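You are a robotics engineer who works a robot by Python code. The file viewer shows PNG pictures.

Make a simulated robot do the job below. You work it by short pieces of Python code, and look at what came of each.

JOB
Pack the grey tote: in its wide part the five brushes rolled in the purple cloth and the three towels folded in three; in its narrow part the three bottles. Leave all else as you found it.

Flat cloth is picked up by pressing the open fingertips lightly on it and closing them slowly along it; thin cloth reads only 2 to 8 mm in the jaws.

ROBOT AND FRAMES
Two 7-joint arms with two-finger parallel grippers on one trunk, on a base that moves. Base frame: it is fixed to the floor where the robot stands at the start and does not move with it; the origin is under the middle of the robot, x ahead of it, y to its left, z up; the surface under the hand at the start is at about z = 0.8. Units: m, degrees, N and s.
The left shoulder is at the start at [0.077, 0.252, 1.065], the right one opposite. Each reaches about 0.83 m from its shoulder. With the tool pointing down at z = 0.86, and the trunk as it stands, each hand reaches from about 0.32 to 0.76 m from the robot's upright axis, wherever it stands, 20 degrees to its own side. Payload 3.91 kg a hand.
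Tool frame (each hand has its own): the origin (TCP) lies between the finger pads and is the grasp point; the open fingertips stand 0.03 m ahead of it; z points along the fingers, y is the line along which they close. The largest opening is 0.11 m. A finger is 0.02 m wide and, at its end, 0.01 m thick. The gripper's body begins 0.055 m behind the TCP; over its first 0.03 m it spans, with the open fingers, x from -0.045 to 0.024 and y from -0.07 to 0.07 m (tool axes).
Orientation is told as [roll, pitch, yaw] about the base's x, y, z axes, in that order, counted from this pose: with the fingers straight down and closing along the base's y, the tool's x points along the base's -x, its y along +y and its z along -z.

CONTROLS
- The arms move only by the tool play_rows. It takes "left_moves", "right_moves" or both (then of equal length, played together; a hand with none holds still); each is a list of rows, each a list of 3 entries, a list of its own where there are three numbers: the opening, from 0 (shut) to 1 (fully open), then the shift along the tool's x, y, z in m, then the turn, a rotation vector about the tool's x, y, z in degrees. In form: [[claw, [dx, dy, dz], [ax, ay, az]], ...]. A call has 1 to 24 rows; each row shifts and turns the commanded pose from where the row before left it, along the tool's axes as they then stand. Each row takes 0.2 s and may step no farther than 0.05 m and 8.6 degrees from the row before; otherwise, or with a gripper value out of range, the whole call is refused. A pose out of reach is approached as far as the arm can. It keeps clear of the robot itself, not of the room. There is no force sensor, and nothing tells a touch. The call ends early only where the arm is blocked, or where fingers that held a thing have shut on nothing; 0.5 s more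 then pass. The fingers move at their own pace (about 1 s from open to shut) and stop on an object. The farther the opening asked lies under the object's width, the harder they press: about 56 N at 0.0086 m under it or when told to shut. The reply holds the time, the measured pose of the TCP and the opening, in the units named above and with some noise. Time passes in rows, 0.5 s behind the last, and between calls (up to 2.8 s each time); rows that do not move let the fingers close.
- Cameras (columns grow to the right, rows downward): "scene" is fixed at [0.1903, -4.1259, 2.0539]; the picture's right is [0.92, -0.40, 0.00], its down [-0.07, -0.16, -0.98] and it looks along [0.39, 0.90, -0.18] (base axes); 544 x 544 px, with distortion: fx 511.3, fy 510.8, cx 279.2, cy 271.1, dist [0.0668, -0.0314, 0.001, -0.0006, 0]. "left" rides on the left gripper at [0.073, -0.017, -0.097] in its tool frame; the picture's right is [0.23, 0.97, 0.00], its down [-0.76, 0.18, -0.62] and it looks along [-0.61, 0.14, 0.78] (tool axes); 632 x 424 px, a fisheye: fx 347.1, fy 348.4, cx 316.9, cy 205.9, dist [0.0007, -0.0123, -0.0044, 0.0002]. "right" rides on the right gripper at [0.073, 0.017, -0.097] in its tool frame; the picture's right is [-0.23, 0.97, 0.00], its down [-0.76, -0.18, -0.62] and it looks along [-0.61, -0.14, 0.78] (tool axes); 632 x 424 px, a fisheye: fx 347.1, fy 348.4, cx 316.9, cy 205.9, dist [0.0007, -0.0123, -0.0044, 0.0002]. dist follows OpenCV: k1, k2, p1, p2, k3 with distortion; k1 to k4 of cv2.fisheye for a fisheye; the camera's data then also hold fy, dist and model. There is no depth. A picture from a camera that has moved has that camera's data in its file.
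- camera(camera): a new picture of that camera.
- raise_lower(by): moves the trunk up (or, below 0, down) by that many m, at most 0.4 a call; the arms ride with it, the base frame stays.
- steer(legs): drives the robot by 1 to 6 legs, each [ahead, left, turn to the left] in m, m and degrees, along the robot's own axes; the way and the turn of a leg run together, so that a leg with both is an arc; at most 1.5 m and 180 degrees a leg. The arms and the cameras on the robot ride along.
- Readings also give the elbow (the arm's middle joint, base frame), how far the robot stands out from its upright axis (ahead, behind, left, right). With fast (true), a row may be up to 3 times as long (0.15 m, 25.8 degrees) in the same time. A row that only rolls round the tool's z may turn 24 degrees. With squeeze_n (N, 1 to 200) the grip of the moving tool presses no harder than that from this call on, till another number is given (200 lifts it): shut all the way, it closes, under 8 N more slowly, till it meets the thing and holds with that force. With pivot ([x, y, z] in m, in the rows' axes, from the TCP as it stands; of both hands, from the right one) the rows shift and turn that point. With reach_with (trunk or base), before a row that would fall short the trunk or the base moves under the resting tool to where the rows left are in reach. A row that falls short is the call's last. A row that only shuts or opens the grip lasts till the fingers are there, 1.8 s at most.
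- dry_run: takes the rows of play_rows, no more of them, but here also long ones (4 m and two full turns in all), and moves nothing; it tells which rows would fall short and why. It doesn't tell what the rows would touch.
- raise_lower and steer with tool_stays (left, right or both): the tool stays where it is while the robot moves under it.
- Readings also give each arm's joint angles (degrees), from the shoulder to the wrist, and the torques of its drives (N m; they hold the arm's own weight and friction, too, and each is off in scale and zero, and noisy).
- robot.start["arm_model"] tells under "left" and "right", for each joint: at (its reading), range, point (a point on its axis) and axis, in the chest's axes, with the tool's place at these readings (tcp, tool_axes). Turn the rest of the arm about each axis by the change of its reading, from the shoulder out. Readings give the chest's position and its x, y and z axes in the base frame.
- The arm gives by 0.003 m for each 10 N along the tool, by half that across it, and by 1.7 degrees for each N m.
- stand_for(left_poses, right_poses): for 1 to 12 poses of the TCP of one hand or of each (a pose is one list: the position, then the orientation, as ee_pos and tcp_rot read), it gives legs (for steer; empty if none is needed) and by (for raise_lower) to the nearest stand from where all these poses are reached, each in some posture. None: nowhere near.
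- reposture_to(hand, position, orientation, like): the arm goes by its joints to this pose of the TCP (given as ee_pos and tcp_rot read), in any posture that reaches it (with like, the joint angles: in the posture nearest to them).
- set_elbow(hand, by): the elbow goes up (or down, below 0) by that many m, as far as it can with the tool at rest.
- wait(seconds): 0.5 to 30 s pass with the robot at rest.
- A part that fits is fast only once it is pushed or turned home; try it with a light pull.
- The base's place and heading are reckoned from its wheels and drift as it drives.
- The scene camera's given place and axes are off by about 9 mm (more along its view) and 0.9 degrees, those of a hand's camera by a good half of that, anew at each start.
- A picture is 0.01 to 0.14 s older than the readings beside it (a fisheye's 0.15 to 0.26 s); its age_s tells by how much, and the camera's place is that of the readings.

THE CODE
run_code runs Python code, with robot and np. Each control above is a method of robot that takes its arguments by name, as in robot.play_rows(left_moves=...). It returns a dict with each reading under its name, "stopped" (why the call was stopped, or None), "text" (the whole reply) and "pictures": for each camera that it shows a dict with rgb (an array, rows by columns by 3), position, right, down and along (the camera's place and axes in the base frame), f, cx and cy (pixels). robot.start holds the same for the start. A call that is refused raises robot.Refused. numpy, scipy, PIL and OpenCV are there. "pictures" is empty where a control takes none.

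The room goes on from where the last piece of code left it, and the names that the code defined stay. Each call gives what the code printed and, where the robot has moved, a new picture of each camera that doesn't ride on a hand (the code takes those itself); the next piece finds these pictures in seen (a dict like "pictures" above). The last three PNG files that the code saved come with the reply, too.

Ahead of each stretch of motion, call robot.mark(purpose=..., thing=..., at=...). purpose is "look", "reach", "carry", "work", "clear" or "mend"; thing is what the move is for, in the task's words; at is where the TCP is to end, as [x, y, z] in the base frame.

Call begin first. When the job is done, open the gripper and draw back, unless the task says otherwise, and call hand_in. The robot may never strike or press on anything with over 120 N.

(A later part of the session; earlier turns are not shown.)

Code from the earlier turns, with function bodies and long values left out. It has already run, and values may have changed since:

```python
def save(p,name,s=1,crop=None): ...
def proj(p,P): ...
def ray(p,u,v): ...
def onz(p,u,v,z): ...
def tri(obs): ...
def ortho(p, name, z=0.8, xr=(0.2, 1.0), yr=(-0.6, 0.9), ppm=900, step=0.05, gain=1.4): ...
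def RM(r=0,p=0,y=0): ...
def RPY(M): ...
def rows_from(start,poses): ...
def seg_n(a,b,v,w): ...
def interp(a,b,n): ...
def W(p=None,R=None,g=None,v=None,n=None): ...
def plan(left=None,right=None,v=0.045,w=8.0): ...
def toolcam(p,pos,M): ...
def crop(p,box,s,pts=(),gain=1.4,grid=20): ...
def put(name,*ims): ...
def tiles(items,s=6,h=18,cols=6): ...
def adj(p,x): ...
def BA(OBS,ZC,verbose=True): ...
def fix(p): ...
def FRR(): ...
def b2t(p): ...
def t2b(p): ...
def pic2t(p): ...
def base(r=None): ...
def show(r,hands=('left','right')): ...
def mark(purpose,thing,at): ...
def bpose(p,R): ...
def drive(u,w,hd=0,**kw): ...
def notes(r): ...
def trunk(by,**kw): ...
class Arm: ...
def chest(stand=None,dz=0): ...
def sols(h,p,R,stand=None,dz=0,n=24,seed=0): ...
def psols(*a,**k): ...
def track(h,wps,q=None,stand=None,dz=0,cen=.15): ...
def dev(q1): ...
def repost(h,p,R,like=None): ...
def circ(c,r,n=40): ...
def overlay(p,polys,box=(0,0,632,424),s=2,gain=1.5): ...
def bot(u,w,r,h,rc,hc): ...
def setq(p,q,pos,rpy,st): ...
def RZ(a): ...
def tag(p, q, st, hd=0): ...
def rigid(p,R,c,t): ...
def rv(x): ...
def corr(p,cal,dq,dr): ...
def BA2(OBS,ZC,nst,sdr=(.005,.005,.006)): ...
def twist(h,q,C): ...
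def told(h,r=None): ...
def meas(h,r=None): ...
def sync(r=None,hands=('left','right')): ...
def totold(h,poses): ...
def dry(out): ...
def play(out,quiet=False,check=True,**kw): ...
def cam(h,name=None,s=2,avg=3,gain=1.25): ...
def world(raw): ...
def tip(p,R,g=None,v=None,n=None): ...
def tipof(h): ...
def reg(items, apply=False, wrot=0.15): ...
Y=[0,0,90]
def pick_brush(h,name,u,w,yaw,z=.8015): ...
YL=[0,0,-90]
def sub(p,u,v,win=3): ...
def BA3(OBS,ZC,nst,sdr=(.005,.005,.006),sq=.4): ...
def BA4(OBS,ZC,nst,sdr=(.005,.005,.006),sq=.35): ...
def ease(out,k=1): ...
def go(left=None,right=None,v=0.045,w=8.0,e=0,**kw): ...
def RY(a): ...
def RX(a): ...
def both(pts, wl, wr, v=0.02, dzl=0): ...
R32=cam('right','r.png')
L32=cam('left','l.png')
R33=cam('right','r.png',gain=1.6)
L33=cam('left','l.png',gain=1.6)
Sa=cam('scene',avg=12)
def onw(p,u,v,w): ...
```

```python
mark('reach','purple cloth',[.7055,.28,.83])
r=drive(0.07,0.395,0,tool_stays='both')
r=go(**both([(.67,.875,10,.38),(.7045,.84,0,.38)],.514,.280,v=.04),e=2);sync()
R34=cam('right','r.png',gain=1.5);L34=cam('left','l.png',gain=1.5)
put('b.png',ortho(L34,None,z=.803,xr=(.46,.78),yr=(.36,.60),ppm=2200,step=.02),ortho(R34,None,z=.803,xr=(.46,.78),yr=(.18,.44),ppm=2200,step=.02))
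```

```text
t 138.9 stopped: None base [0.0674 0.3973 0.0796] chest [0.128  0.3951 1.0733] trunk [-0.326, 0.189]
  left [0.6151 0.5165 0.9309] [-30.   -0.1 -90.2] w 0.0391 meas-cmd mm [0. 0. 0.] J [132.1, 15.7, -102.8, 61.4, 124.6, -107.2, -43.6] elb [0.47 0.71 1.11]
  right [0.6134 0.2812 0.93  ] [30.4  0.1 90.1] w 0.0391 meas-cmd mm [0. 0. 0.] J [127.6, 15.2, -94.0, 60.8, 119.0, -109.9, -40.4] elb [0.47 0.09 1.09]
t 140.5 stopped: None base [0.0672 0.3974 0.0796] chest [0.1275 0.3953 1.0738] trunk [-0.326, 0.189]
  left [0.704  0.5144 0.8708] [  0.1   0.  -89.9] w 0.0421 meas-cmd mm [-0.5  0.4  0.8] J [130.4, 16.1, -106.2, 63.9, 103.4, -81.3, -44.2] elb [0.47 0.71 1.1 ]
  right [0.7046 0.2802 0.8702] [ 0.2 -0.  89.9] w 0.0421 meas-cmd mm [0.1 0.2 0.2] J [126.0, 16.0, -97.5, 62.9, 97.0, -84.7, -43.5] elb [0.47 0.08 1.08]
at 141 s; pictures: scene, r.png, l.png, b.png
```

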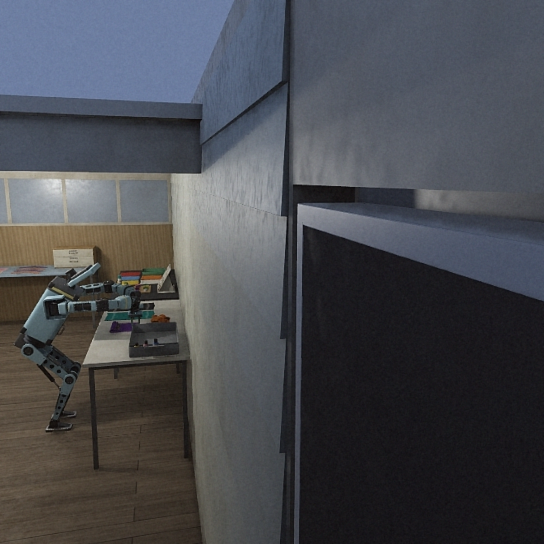

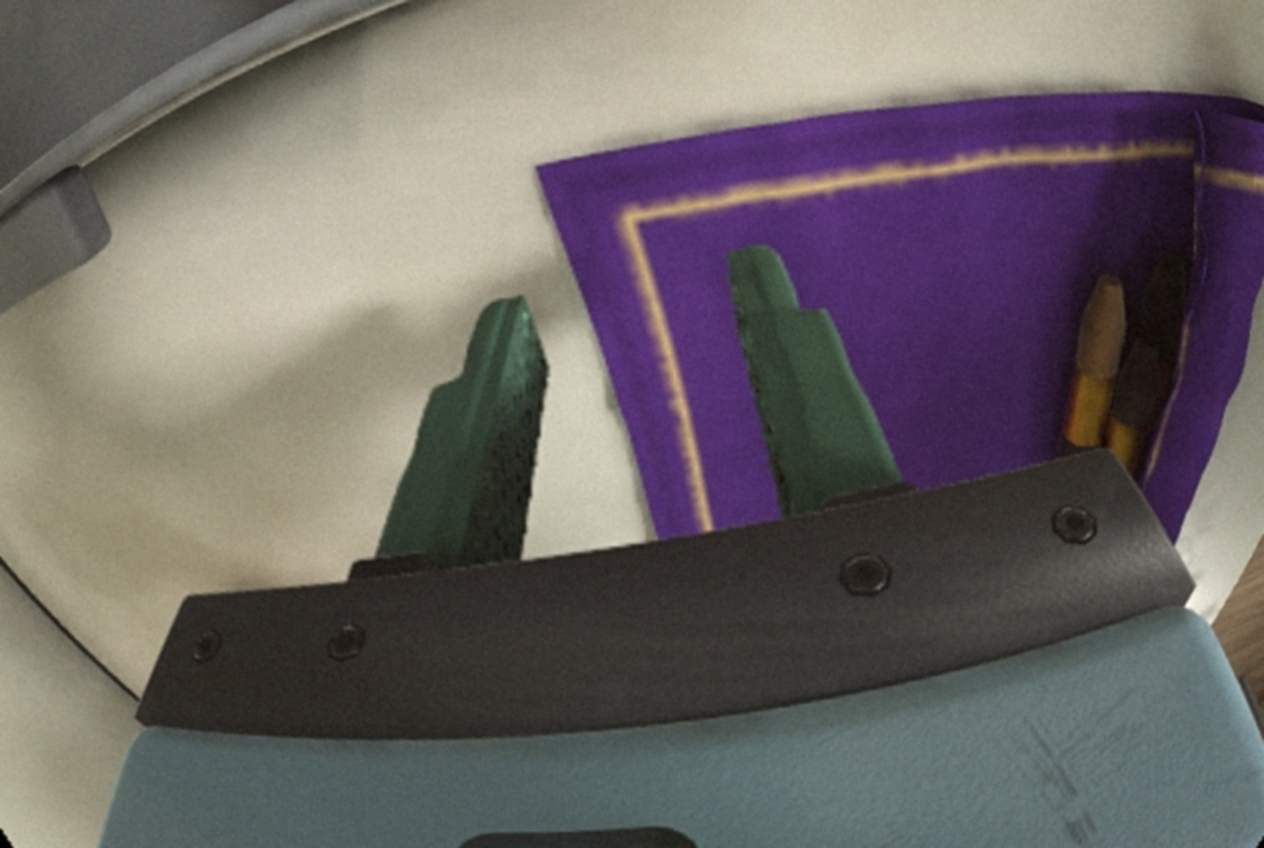

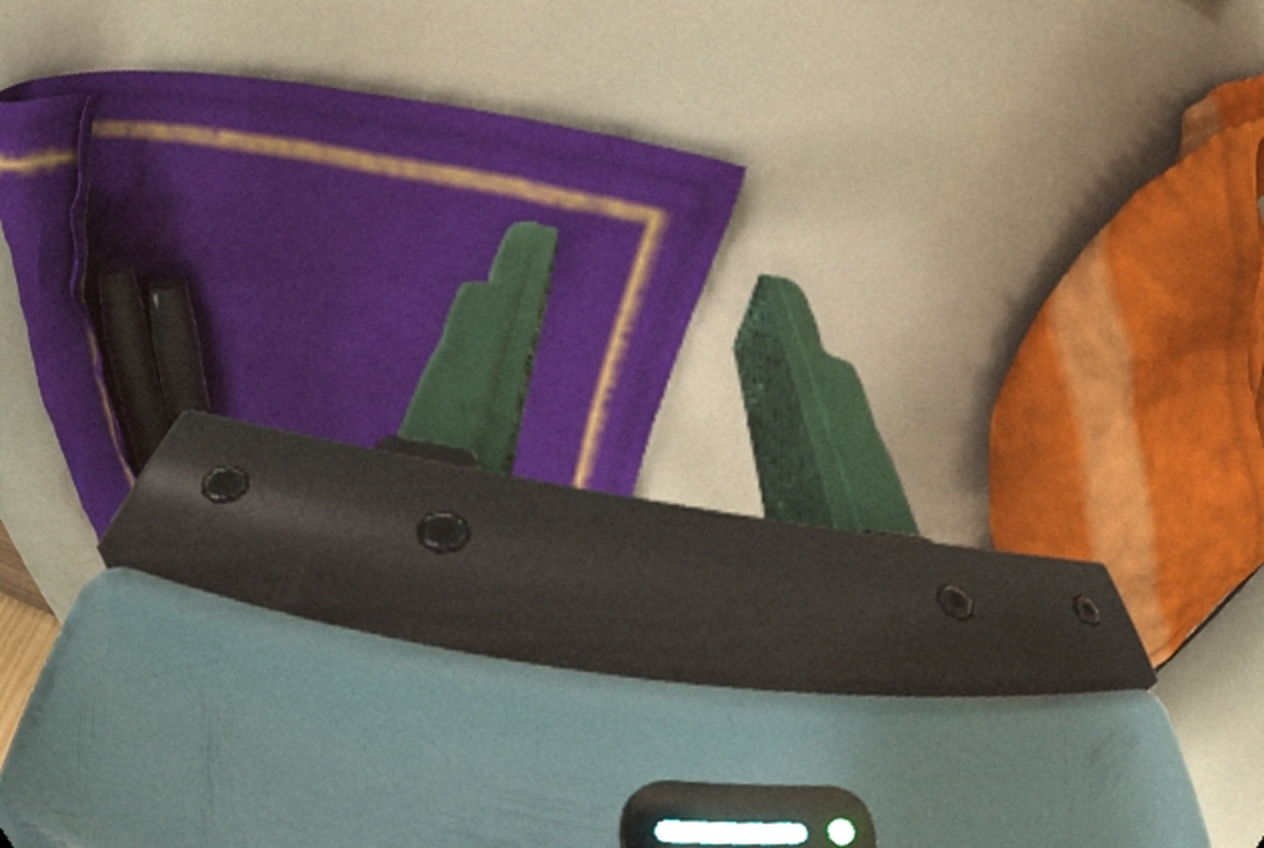

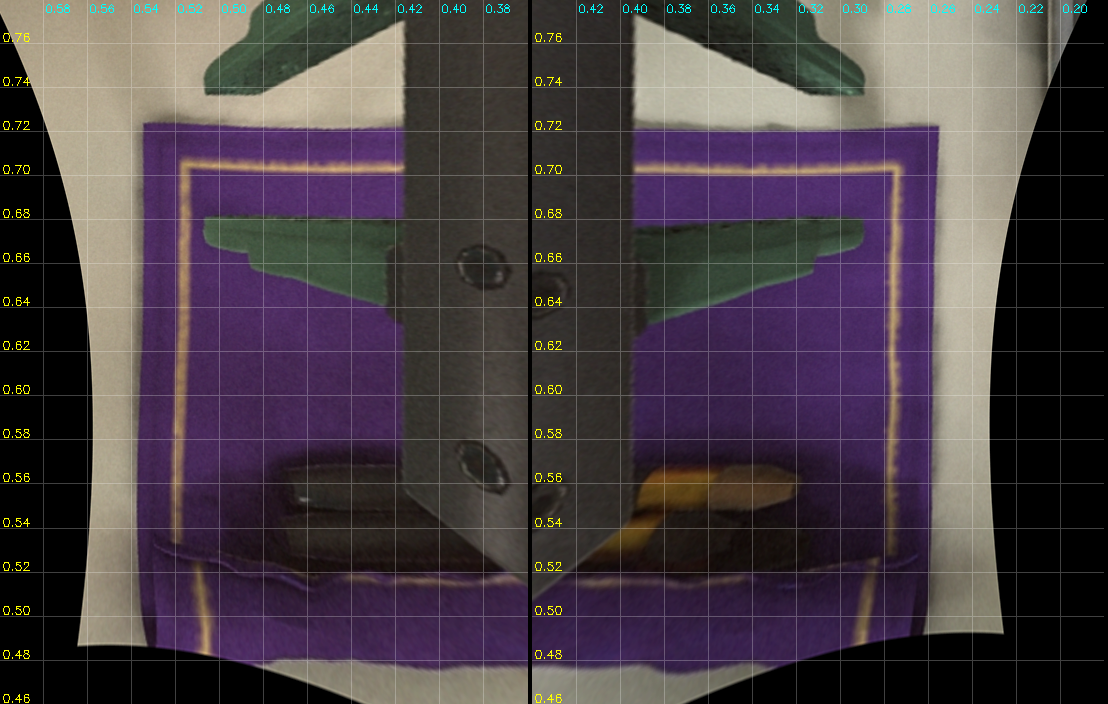

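```python
def press(ul,wl,ur,wr,zl=.8012,zr=.8005,Rl=None,Rr=None,g=.38,give=.0018):
    Rl=YL if Rl is None else Rl;Rr=Y if Rr is None else Rr
    r=go(left=[tip([ul,wl,zl+.012],Rl,g,v=.035),tip([ul,wl,zl],Rl,v=.007)],right=[tip([ur,wr,zr+.012],Rr,g,v=.035),tip([ur,wr,zr],Rr,v=.007)])
    z={}
    for h,z0 in(('left',zl),('right',zr)):
        d=tipof(h)[2]-z0;z[h]=z0+d-give if d>.0007 else z0-.002
    print('contact',tipof('left'),tipof('right'),z);return z
z=press(.7052,.514,.7045,.280)
r=go(left=[tip([.7052,.514,z['left']],YL,.36),tip([.6872,.514,z['left']],YL,.04,n=8),W(g=0,n=2)],right=[tip([.7045,.280,z['right']],Y,.36),tip([.6865,.280,z['right']],Y,.04,n=8),W(g=0,n=2)],squeeze_n=25)
R35=cam('right');L35=cam('left')
put('a.png',crop(L35,(200,40,460,220),2.5,gain=2),crop(R35,(200,40,460,220),2.5,gain=2))
assert min(r['left_width'],r['right_width'])>.001
mark('work','purple cloth',[.48,.28,.87])
r=go(**both([(.684,.815,0),(.672,.85,-3),(.645,.885,-8),(.605,.908,-15),(.56,.908,-22)],.514,.280,v=.022),e=2)
R36=cam('right','r.png',gain=1.6);L36=cam('left','l.png',gain=1.6)
```

```text
t 141.6 stopped: None base [0.0673 0.3974 0.0796] chest [0.1269 0.3951 1.0739] trunk [-0.326, 0.189]
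  left [0.7056 0.5136 0.8351] [ -0.   -0.2 -89.8] w 0.0421 meas-cmd mm [ 0.4 -0.4  3.9] J [127.3, 15.3, -107.6, 62.4, 102.4, -78.1, -44.7] elb [0.47 0.71 1.08]
  right [0.7043 0.2798 0.8331] [-0.3 -0.  89.9] w 0.0421 meas-cmd mm [-0.2 -0.2  2.6] J [123.1, 15.9, -99.3, 62.8, 95.4, -80.8, -43.3] elb [0.47 0.08 1.06]
contact [0.7056 0.5135 0.8051] [0.7044 0.2798 0.8031] {'left': np.float64(0.8032792072185213), 'right': np.float64(0.8012761894314695)}
t 144.9 stopped: None base [0.0672 0.3974 0.1796] chest [0.127  0.3952 1.0738] trunk [-0.326, 0.189]
  left [0.6868 0.5139 0.8353] [ -0.   -0.2 -90.2] w 0.0021 meas-cmd mm [-0.4 -0.1  2. ] J [128.1, 18.1, -107.5, 69.5, 101.2, -77.4, -40.9] elb [0.47 0.72 1.09]
  right [0.6859 0.2806 0.8331] [-0.5 -0.2 90.3] w 0.0021 meas-cmd mm [-0.6  0.6  1.8] J [123.3, 18.8, -99.1, 69.9, 94.4, -80.4, -39.5] elb [0.47 0.06 1.06]
t 148.2 stopped: None base [0.0672 0.3974 0.0796] chest [0.1275 0.3953 1.0737] trunk [-0.326, 0.189]
  left [0.5489 0.5141 0.9359] [ 21.6  -0.1 -90.3] w 0.0021 meas-cmd mm [0.1 0.1 0.1] J [147.9, 33.7, -109.1, 122.2, 84.0, -73.9, -1.4] elb [0.41 0.81 1.18]
  right [0.5479 0.28   0.9347] [-22.3   0.   90.2] w 0.0021 meas-cmd mm [-0.9  0.  -1.1] J [138.9, 34.7, -99.0, 122.3, 79.7, -80.9, -1.4] elb [ 0.42 -0.02  1.14]
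at 148 s; pictures: scene, a.png, r.png, l.png
```

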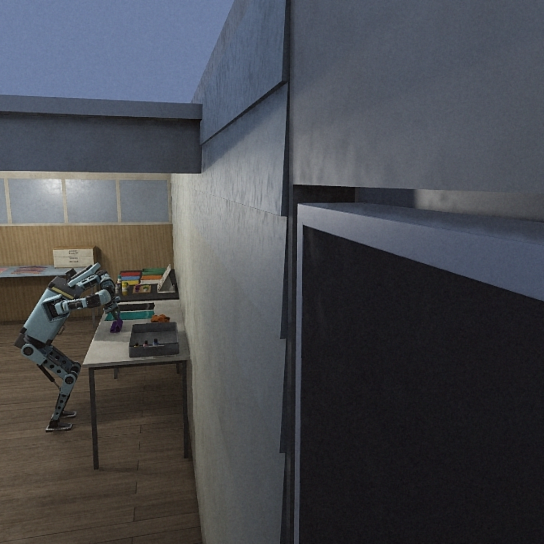

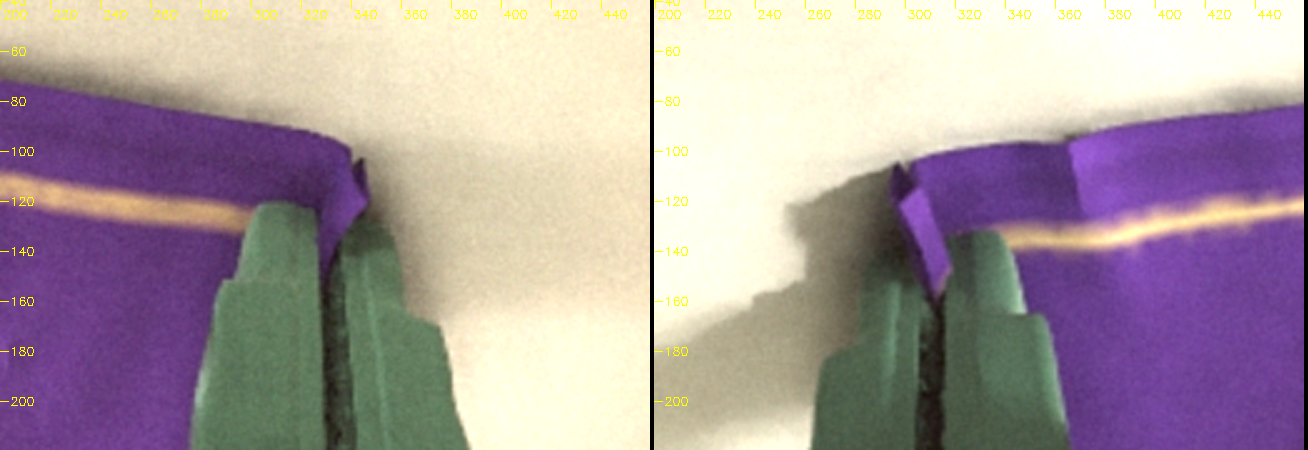

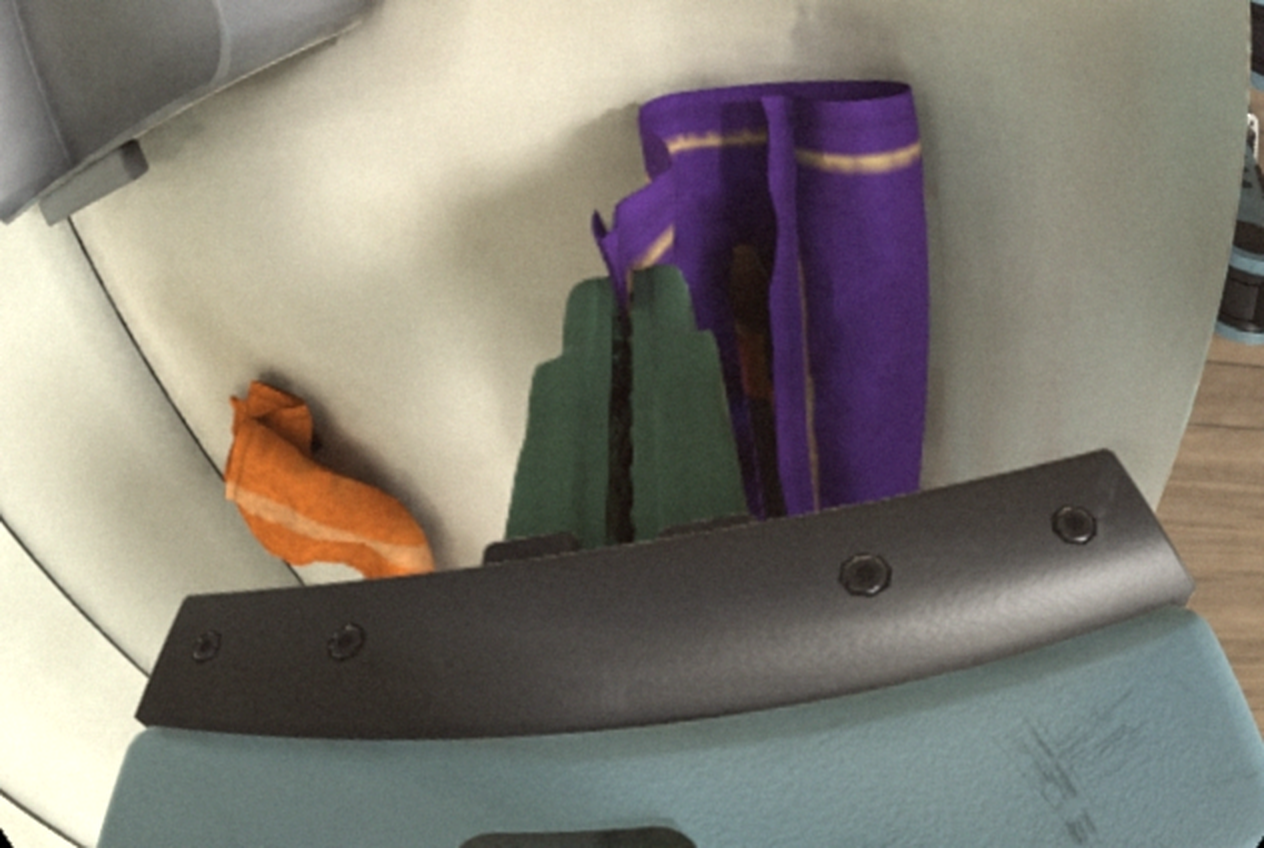

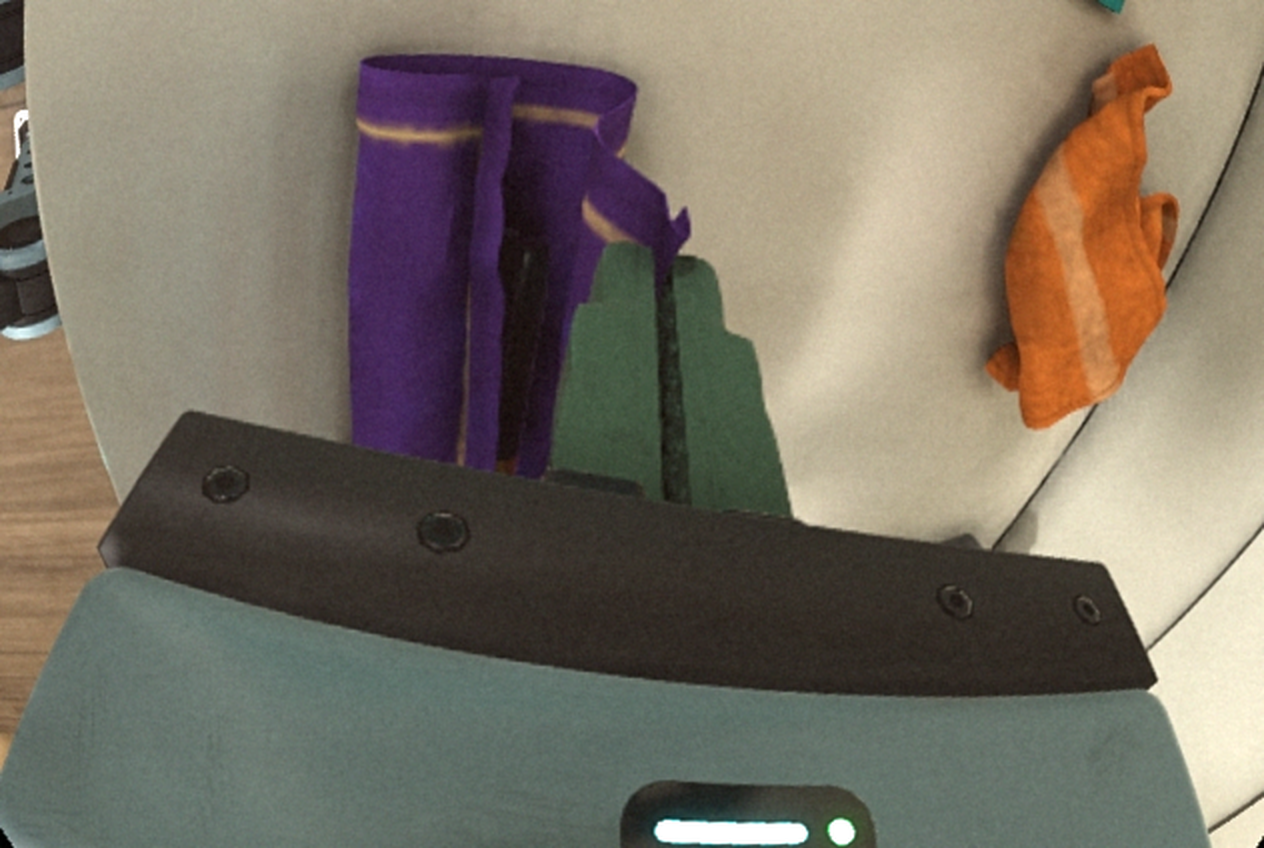

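```python
r=go(**both([(.525,.892,-28),(.50,.868,-34),(.486,.845,-40),(.483,.826,-44)],.514,.280,v=.016),e=2)
R37=cam('right','r.png',gain=1.6);L37=cam('left','l.png',gain=1.6)
```

```text
Traceback (most recent call last):
  File "code50", line 2, in <module>
    r=go(**both([(.525,.892,-28),(.50,.868,-34),(.486,.845,-40),(.483,.826,-44)],.514,.280,v=.016),e=2)
  File "code40", line 45, in go
    return play(o,**kw)
  File "code19", line 37, in play
    if 'every row is in reach' not in r['text']: raise RuntimeError('not played: '+r['text'])
                                                 ^^^^^^^^^^^^^^^^^^^^^^^^^^^^^^^^^^^^^^^^^^^^
RuntimeError: not played: left hand would fall short: row 8, 9, 10 (row 8: joint 4 at its end (1 is at the shoulder); short by 0.015 m and 3.0 degrees; the last pose is in reach with the trunk moved by 0.05 m; with reach_with the robot looks for a place from which the rows are in reach)
right hand would fall short: row 8, 9, 10 (row 8: joint 4 at its end (1 is at the shoulder); short by 0.013 m and 2.0 degrees; the last pose is in reach with the trunk moved by 0.05 m; with reach_with the robot looks for a place from which the rows are in reach)
at 148 s; pictures: scene
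```

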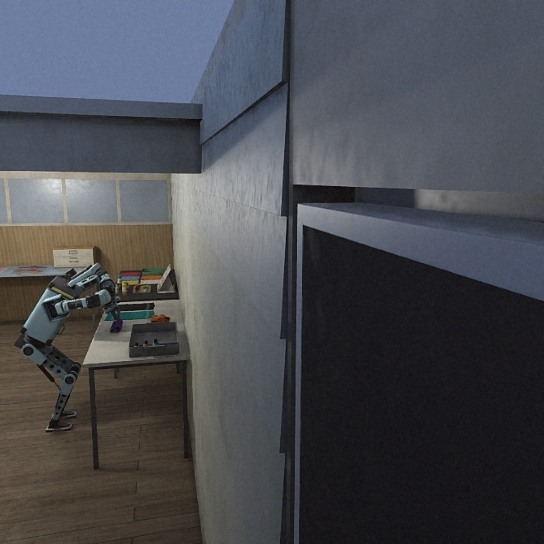

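```python
r=go(**both([(.525,.892,-25),(.50,.868,-27),(.486,.845,-28),(.483,.826,-28)],.514,.280,v=.016),e=2)
R37=cam('right','r.png',gain=1.6);L37=cam('left','l.png',gain=1.6)
```

```text
t 150.7 stopped: None base [0.0672 0.3974 0.0796] chest [0.1275 0.3953 1.0737] trunk [-0.326, 0.189]
  left [0.4692 0.5143 0.8526] [ 27.9  -0.1 -90.2] w 0.0021 meas-cmd mm [0.3 0.3 0.1] J [139.8, 30.7, -116.7, 140.5, 59.4, -77.6, 25.2] elb [0.43 0.79 1.14]
  right [0.4688 0.2798 0.8504] [-28.    0.2  90.1] w 0.0021 meas-cmd mm [-0.1 -0.2 -2.1] J [130.7, 32.4, -108.0, 139.9, 57.8, -84.4, 21.5] elb [ 0.44 -0.01  1.1 ]
at 151 s; pictures: scene, r.png, l.png
```

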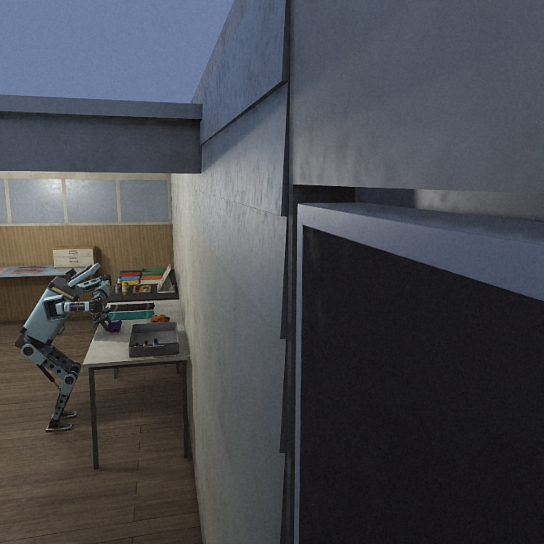

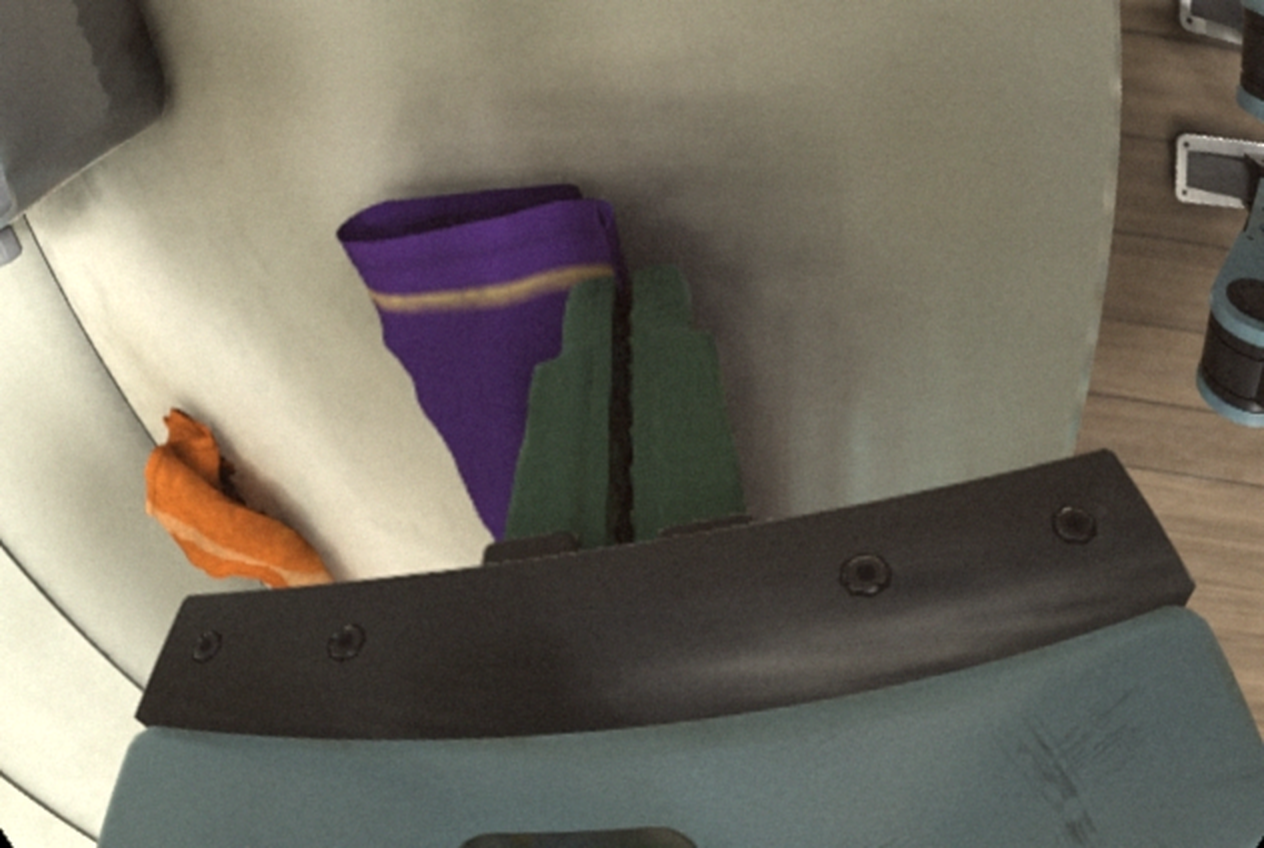

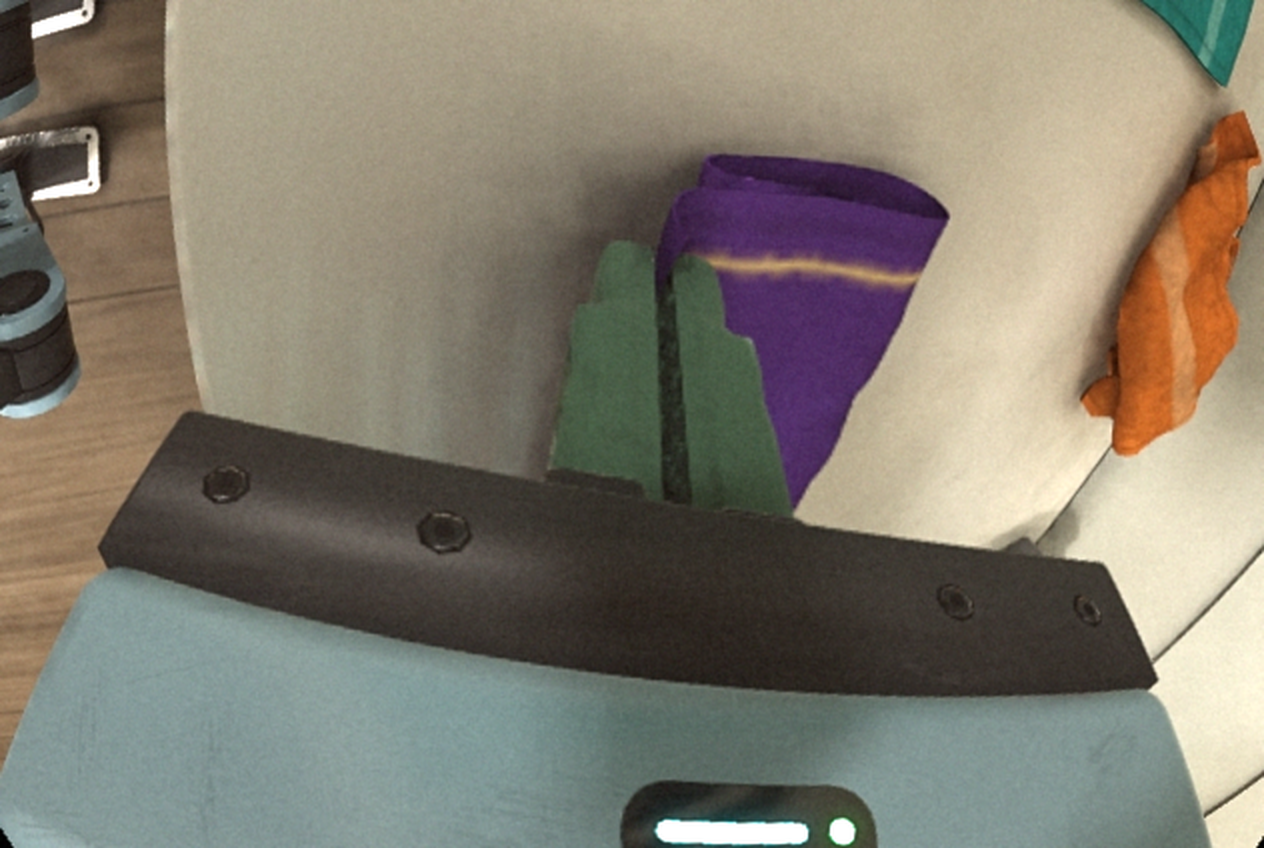

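```python
print('R',[onw(R37,u,v,.257)[[0,2]] for u,v in[(289,94),(250,95),(200,99),(180,106),(168,118),(190,121),(230,113),(270,103),(300,100)]])
print('L',[onw(L37,u,v,.537)[[0,2]] for u,v in[(353,78),(400,79),(445,88),(474,107),(450,103),(410,98),(380,97),(345,96)]])
print('R line',[onw(R37,u,v,.275)[[0,2]] for u,v in[(187,149),(210,151),(250,146),(285,137),(305,135)]])
print('L line',[onw(L37,u,v,.519)[[0,2]] for u,v in[(458,138),(440,140),(410,133),(380,133),(355,131)]])
print('far outline R',[onz(R37,u,v,.82)[:2] for u,v in[(190,170),(207,200),(230,235),(247,268)]]);print('far outline L',[onz(L37,u,v,.82)[:2] for u,v in[(451,160),(428,200),(410,235),(398,253)]])
put('a.png',crop(L37,(300,60,500,260),3,gain=2.4),crop(R37,(150,60,350,280),3,gain=2.4))
Sa=cam('scene',avg=12); save(Sa,'s.png',14,(90,305,150,345))
```

```text
R [array([0.4972, 0.8109]), array([0.522 , 0.8086]), array([0.5614, 0.8069]), array([0.5722, 0.814 ]), array([0.5659, 0.8289]), array([0.5406, 0.8343]), array([0.5185, 0.8284]), array([0.5016, 0.8201]), array([0.4871, 0.8183])]
L [array([0.5041, 0.8046]), array([0.5404, 0.7979]), array([0.5752, 0.8022]), array([0.5755, 0.8265]), array([0.5543, 0.8251]), array([0.5245, 0.8242]), array([0.5045, 0.8259]), array([0.4854, 0.8271])]
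R line [array([0.5572, 0.8315]), array([0.5374, 0.8327]), array([0.515 , 0.8271]), array([0.5006, 0.8183]), array([0.491 , 0.8161])]
L line [array([0.5663, 0.8311]), array([0.548 , 0.8331]), array([0.5315, 0.8262]), array([0.5117, 0.8261]), array([0.4986, 0.824 ])]
far outline R [array([0.5816, 0.2984]), array([0.5791, 0.3222]), array([0.5732, 0.3526]), array([0.5736, 0.3875])]
far outline L [array([0.5877, 0.4954]), array([0.5843, 0.4625]), array([0.5848, 0.4288]), array([0.582 , 0.4101])]
at 151 s; pictures: a.png, s.png
```

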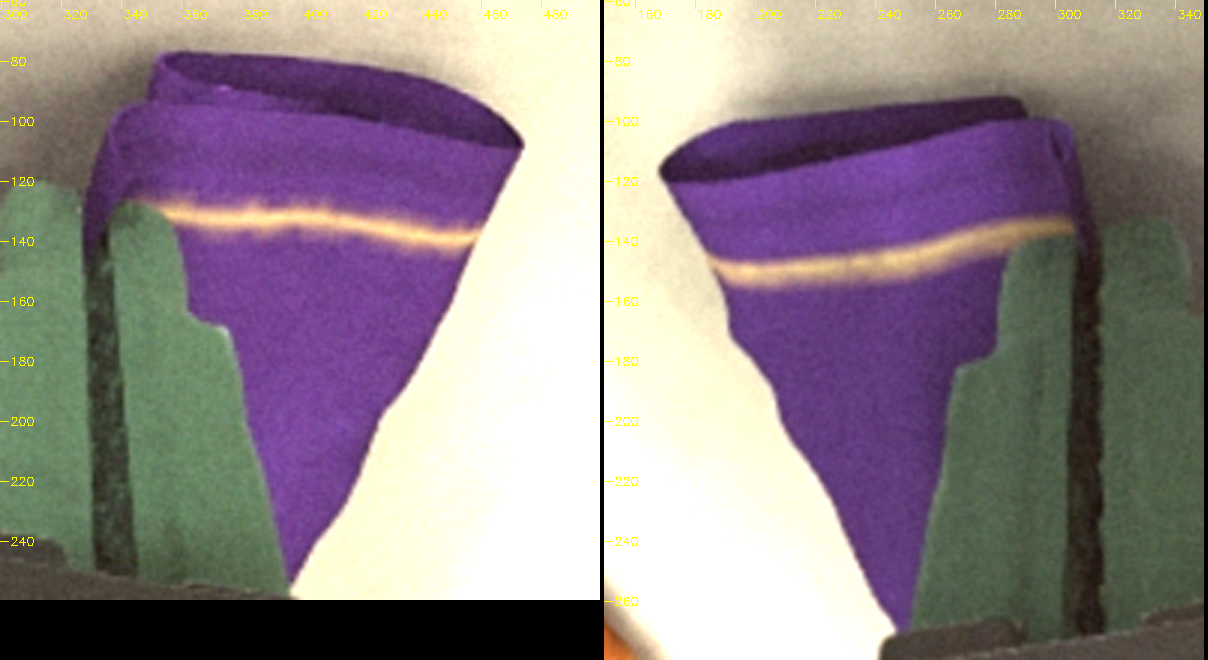

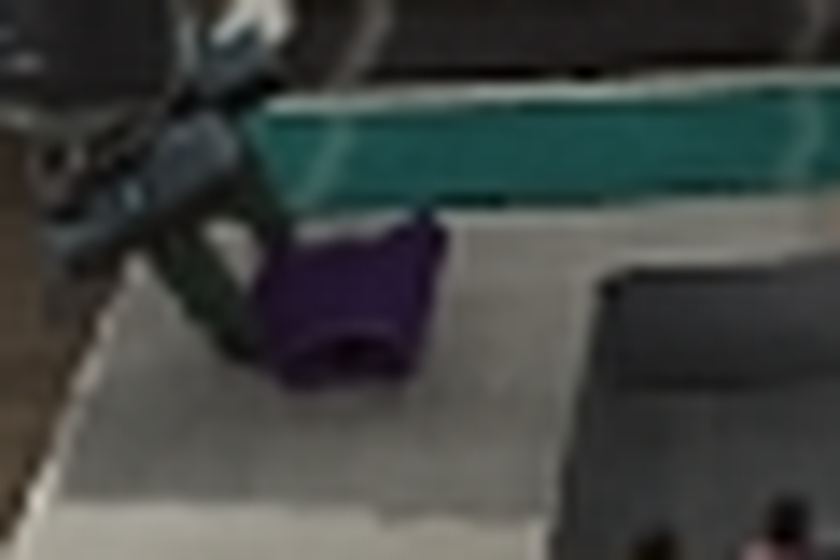

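```python
r=go(**both([(.472,.818,-23),(.465,.812,-20)],.514,.280,v=.006),e=2)
R38=cam('right');L38=cam('left')
put('a.png',crop(L38,(300,40,520,280),3,gain=2.4),crop(R38,(120,40,350,280),3,gain=2.4))
Sa=cam('scene',avg=12); save(Sa,'s.png',14,(90,305,150,345))
put('b.png',ortho(L38,None,z=.82,xr=(.42,.64),yr=(.36,.60),ppm=2400,step=.02,gain=2),ortho(R38,None,z=.82,xr=(.42,.64),yr=(.2,.44),ppm=2400,step=.02,gain=2))
```

```text
t 152.1 stopped: None base [0.0673 0.3974 0.0796] chest [0.1279 0.3955 1.0729] trunk [-0.326, 0.189]
  left [0.4551 0.5143 0.8405] [ 20.1  -0.1 -90.2] w 0.0021 meas-cmd mm [0.4 0.3 0.3] J [139.6, 31.2, -116.6, 138.9, 66.8, -73.8, 21.5] elb [0.43 0.8  1.14]
  right [0.4542 0.2799 0.8384] [-20.4   0.   90.2] w 0.0021 meas-cmd mm [-0.6 -0.1 -1.8] J [129.3, 33.2, -106.8, 138.6, 64.5, -81.9, 18.5] elb [ 0.44 -0.02  1.09]
at 152 s; pictures: scene, a.png, s.png, b.png
```

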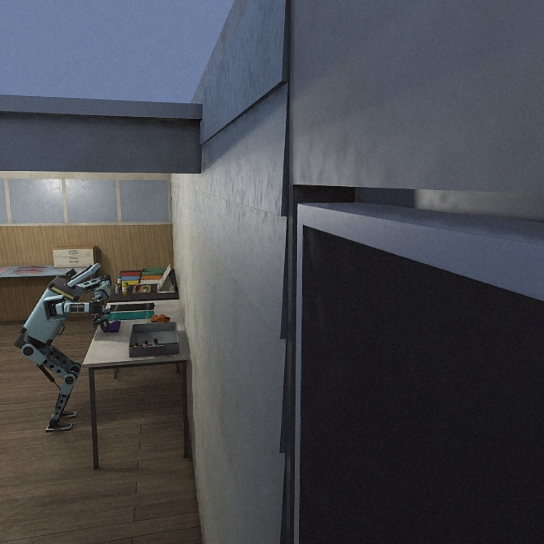

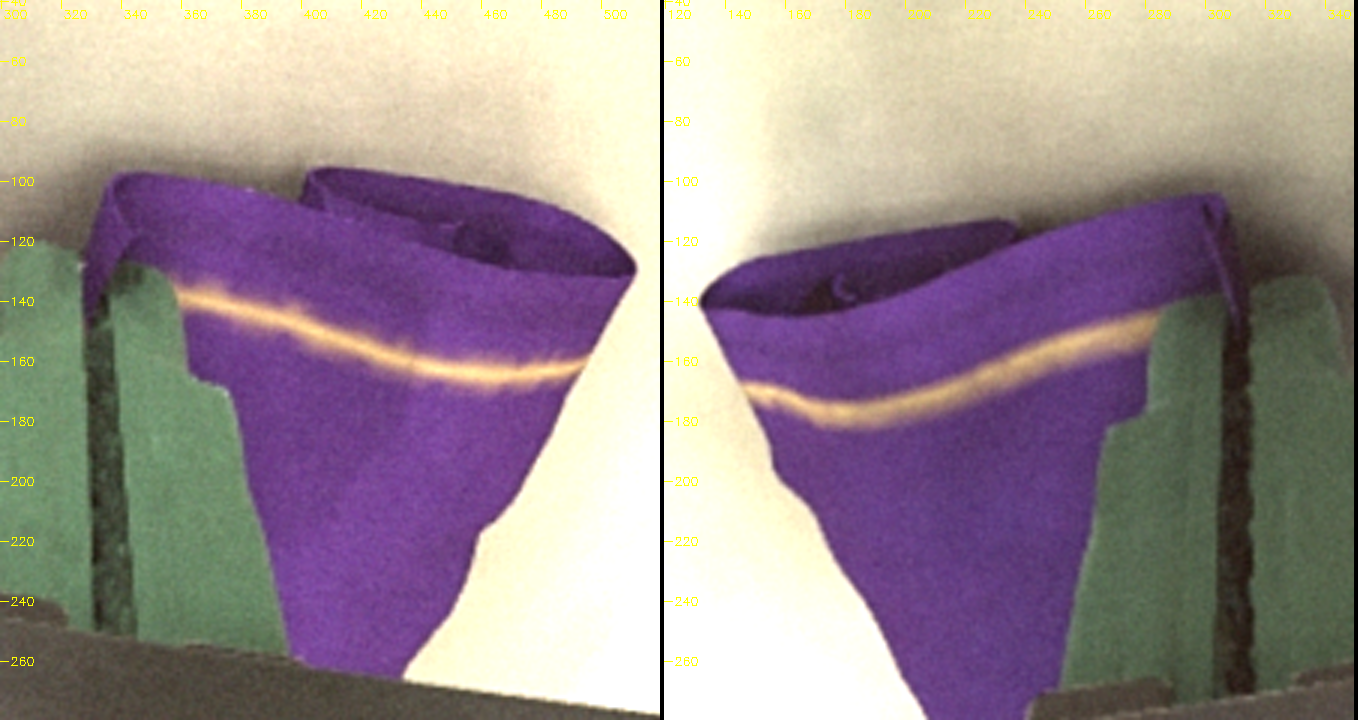

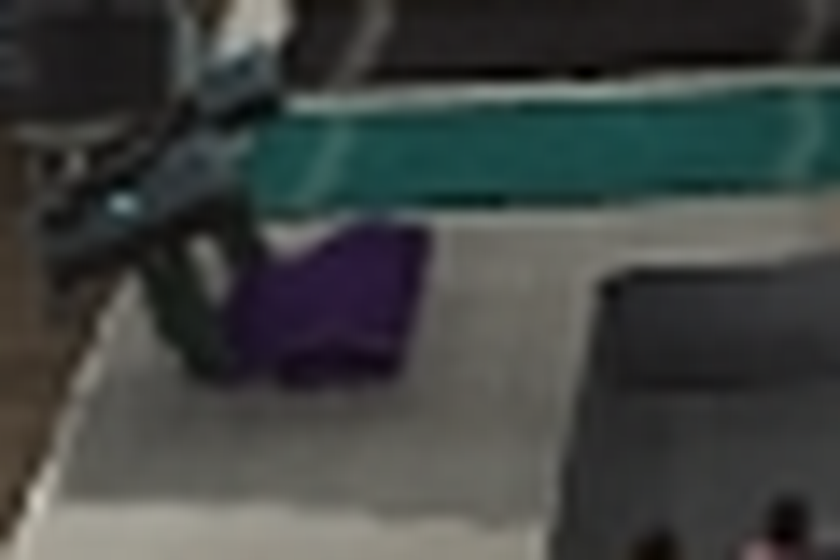

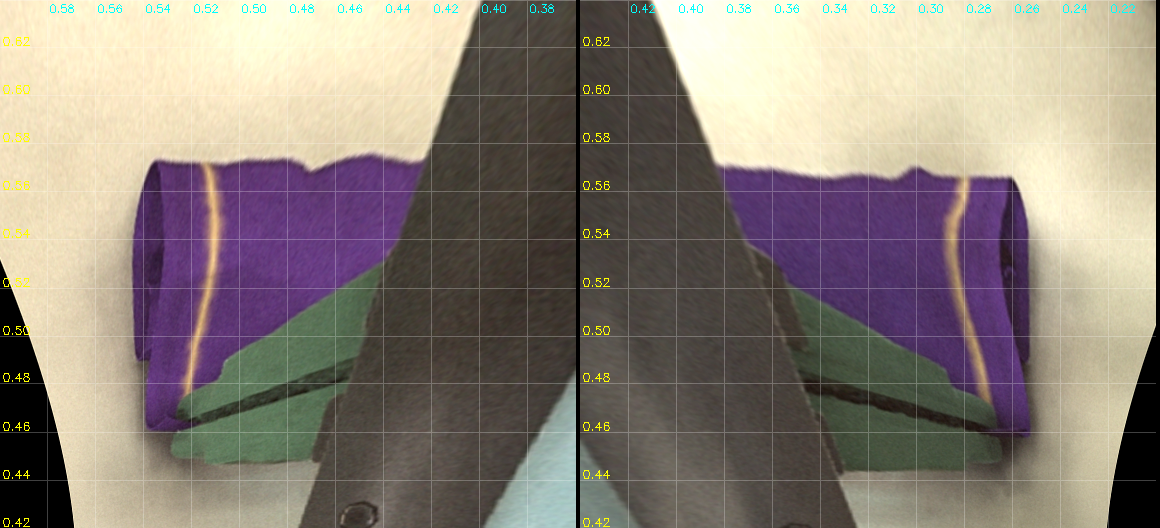

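```python
mark('clear','purple cloth',[.45,.28,.89])
r=go(**both([(.464,.810,-20,.3,3)],.514,.280,v=.006),quiet=True)
mark('reach','roll of brushes',[.54,.397,.835])
o=plan(left=[tip([.455,.516,.85],RY(-15)@RM(*YL),v=.025),tip([.48,.56,.89],RY(-5)@RM(*YL)),tip([.52,.64,.90],YL)],
 right=[tip([.455,.278,.85],RY(-15)@RM(*Y),v=.025),tip([.485,.32,.885],RY(0)@RM(*Y),.55),tip([.548,.39,.875],RY(15)@RM(*Y),.85)])
play(ease(o,2));sync()
R39=cam('right','r.png',gain=1.7);L39=cam('left','l.png',gain=1.7)
put('b.png',ortho(L39,None,z=.82,xr=(.40,.64),yr=(.34,.60),ppm=2400,step=.02,gain=2),ortho(R39,None,z=.82,xr=(.40,.64),yr=(.26,.54),ppm=2400,step=.02,gain=2))
```

```text
t 156.3 stopped: None base [0.0672 0.3974 0.0796] chest [0.1278 0.3953 1.073 ] trunk [-0.326, 0.189]
  left [0.5203 0.6406 0.9297] [ -0.   -0.1 -90.2] w 0.033 meas-cmd mm [ 0.3  0.6 -0.3] J [147.7, 53.1, -110.3, 118.3, 103.8, -83.5, -28.5] elb [0.35 0.9  1.15]
  right [0.5547 0.3903 0.9028] [14.7 -0.  90.3] w 0.0946 meas-cmd mm [-1.   0.3 -1.2] J [128.6, 10.7, -94.3, 82.2, 111.1, -91.3, -19.2] elb [0.48 0.11 1.1 ]
at 156 s; pictures: scene, r.png, l.png, b.png
```

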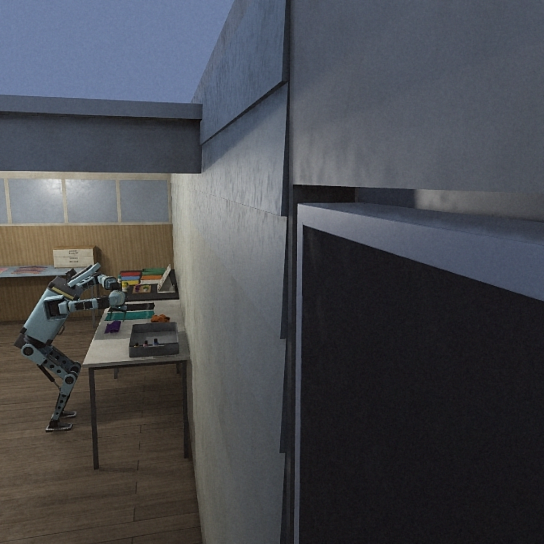

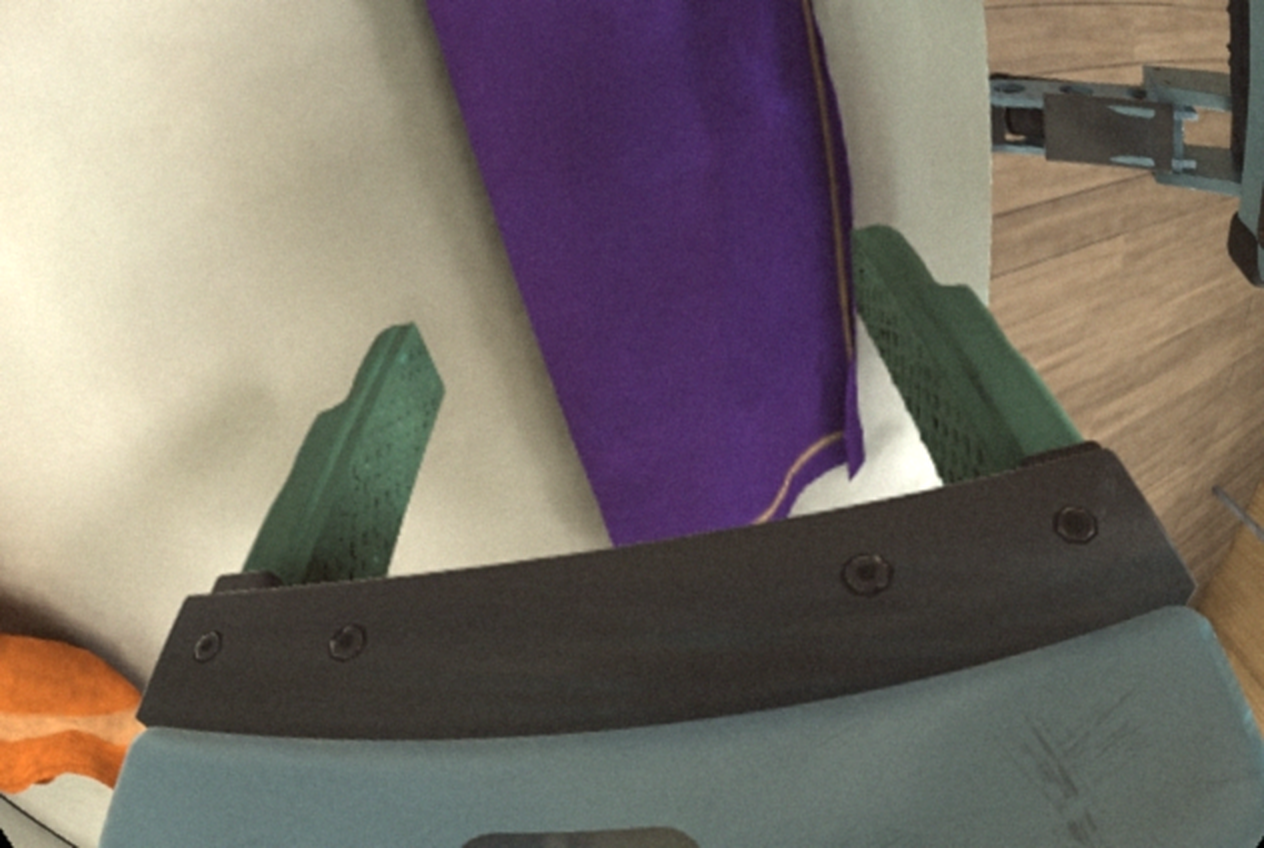

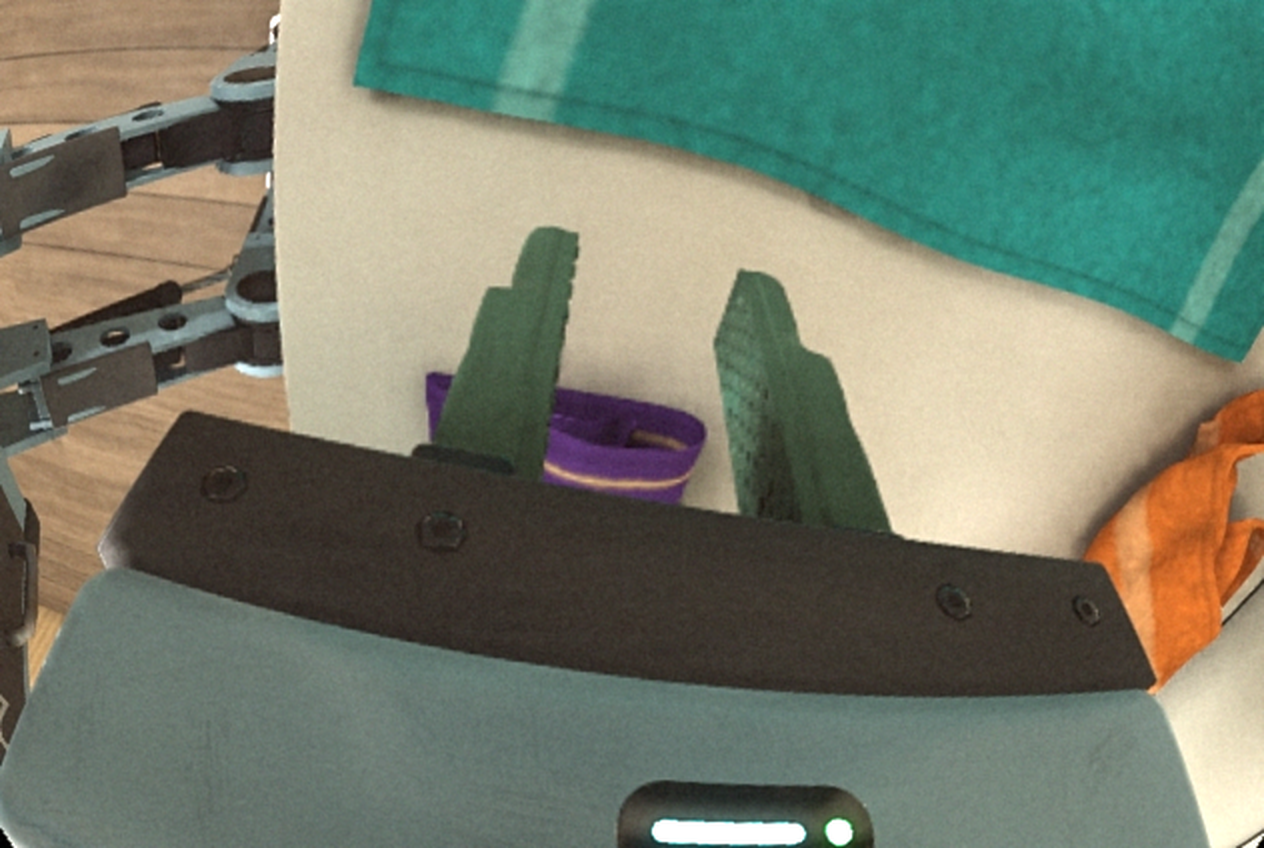

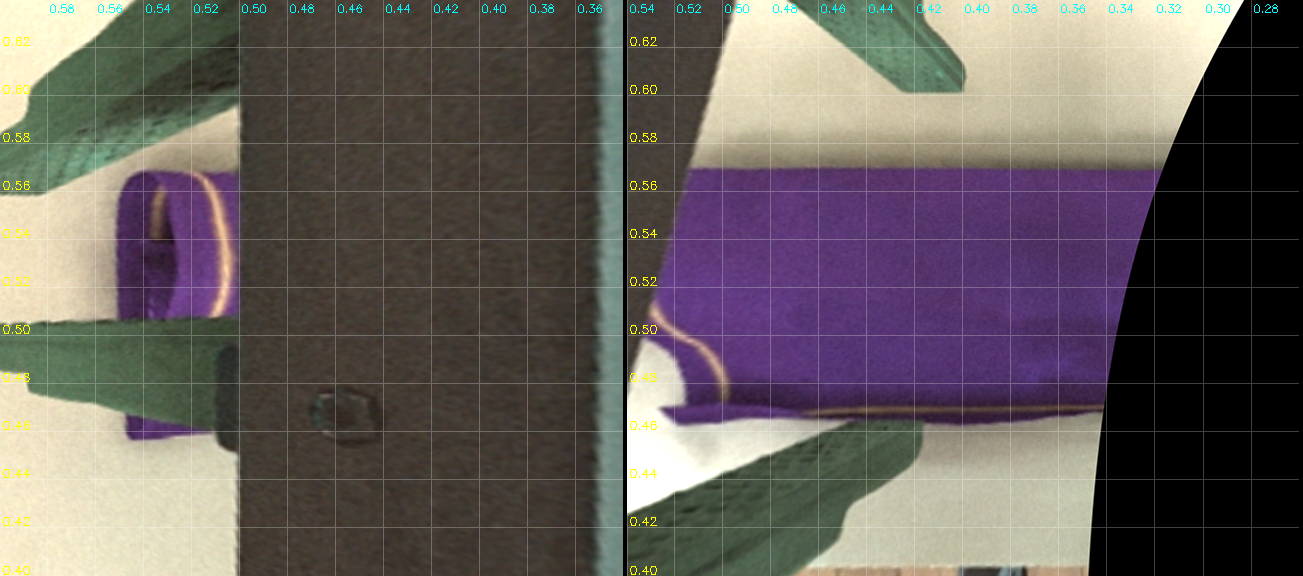

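```python
r=go(right=[tip([.534,.396,.848],Y,.79,v=.03),tip([.533,.396,.8065],Y,.79,v=.014)],e=1)
R40=cam('right')
r=go(right=[tip([.517,.396,.8065],Y,.036/.11,n=10),W(n=3)],squeeze_n=12)
R41=cam('right','r.png',gain=1.7);L41=cam('left','l.png',gain=1.7)
Sa=cam('scene',avg=12); save(Sa,'s.png',14,(90,305,150,345))
```

```text
t 158.0 stopped: None base [0.0672 0.3974 0.0796] chest [0.1277 0.3953 1.0734] trunk [-0.326, 0.189]
  right [0.5336 0.3956 0.8363] [ 0.1 -0.1 89.8] w 0.0867 meas-cmd mm [ 0.6 -0.4 -0.2] J [127.0, 12.7, -101.3, 97.8, 93.9, -77.8, -5.3] elb [0.48 0.1  1.08]
t 161.1 stopped: None base [0.0672 0.3974 0.0796] chest [0.1277 0.3952 1.0734] trunk [-0.326, 0.189]
  right [0.5173 0.3957 0.8363] [-0.  -0.1 89.7] w 0.0424 meas-cmd mm [ 0.3 -0.3 -0.2] J [127.1, 13.1, -101.2, 101.4, 93.1, -77.8, -2.1] elb [0.47 0.1  1.09]
at 162 s; pictures: scene, r.png, l.png, s.png
```

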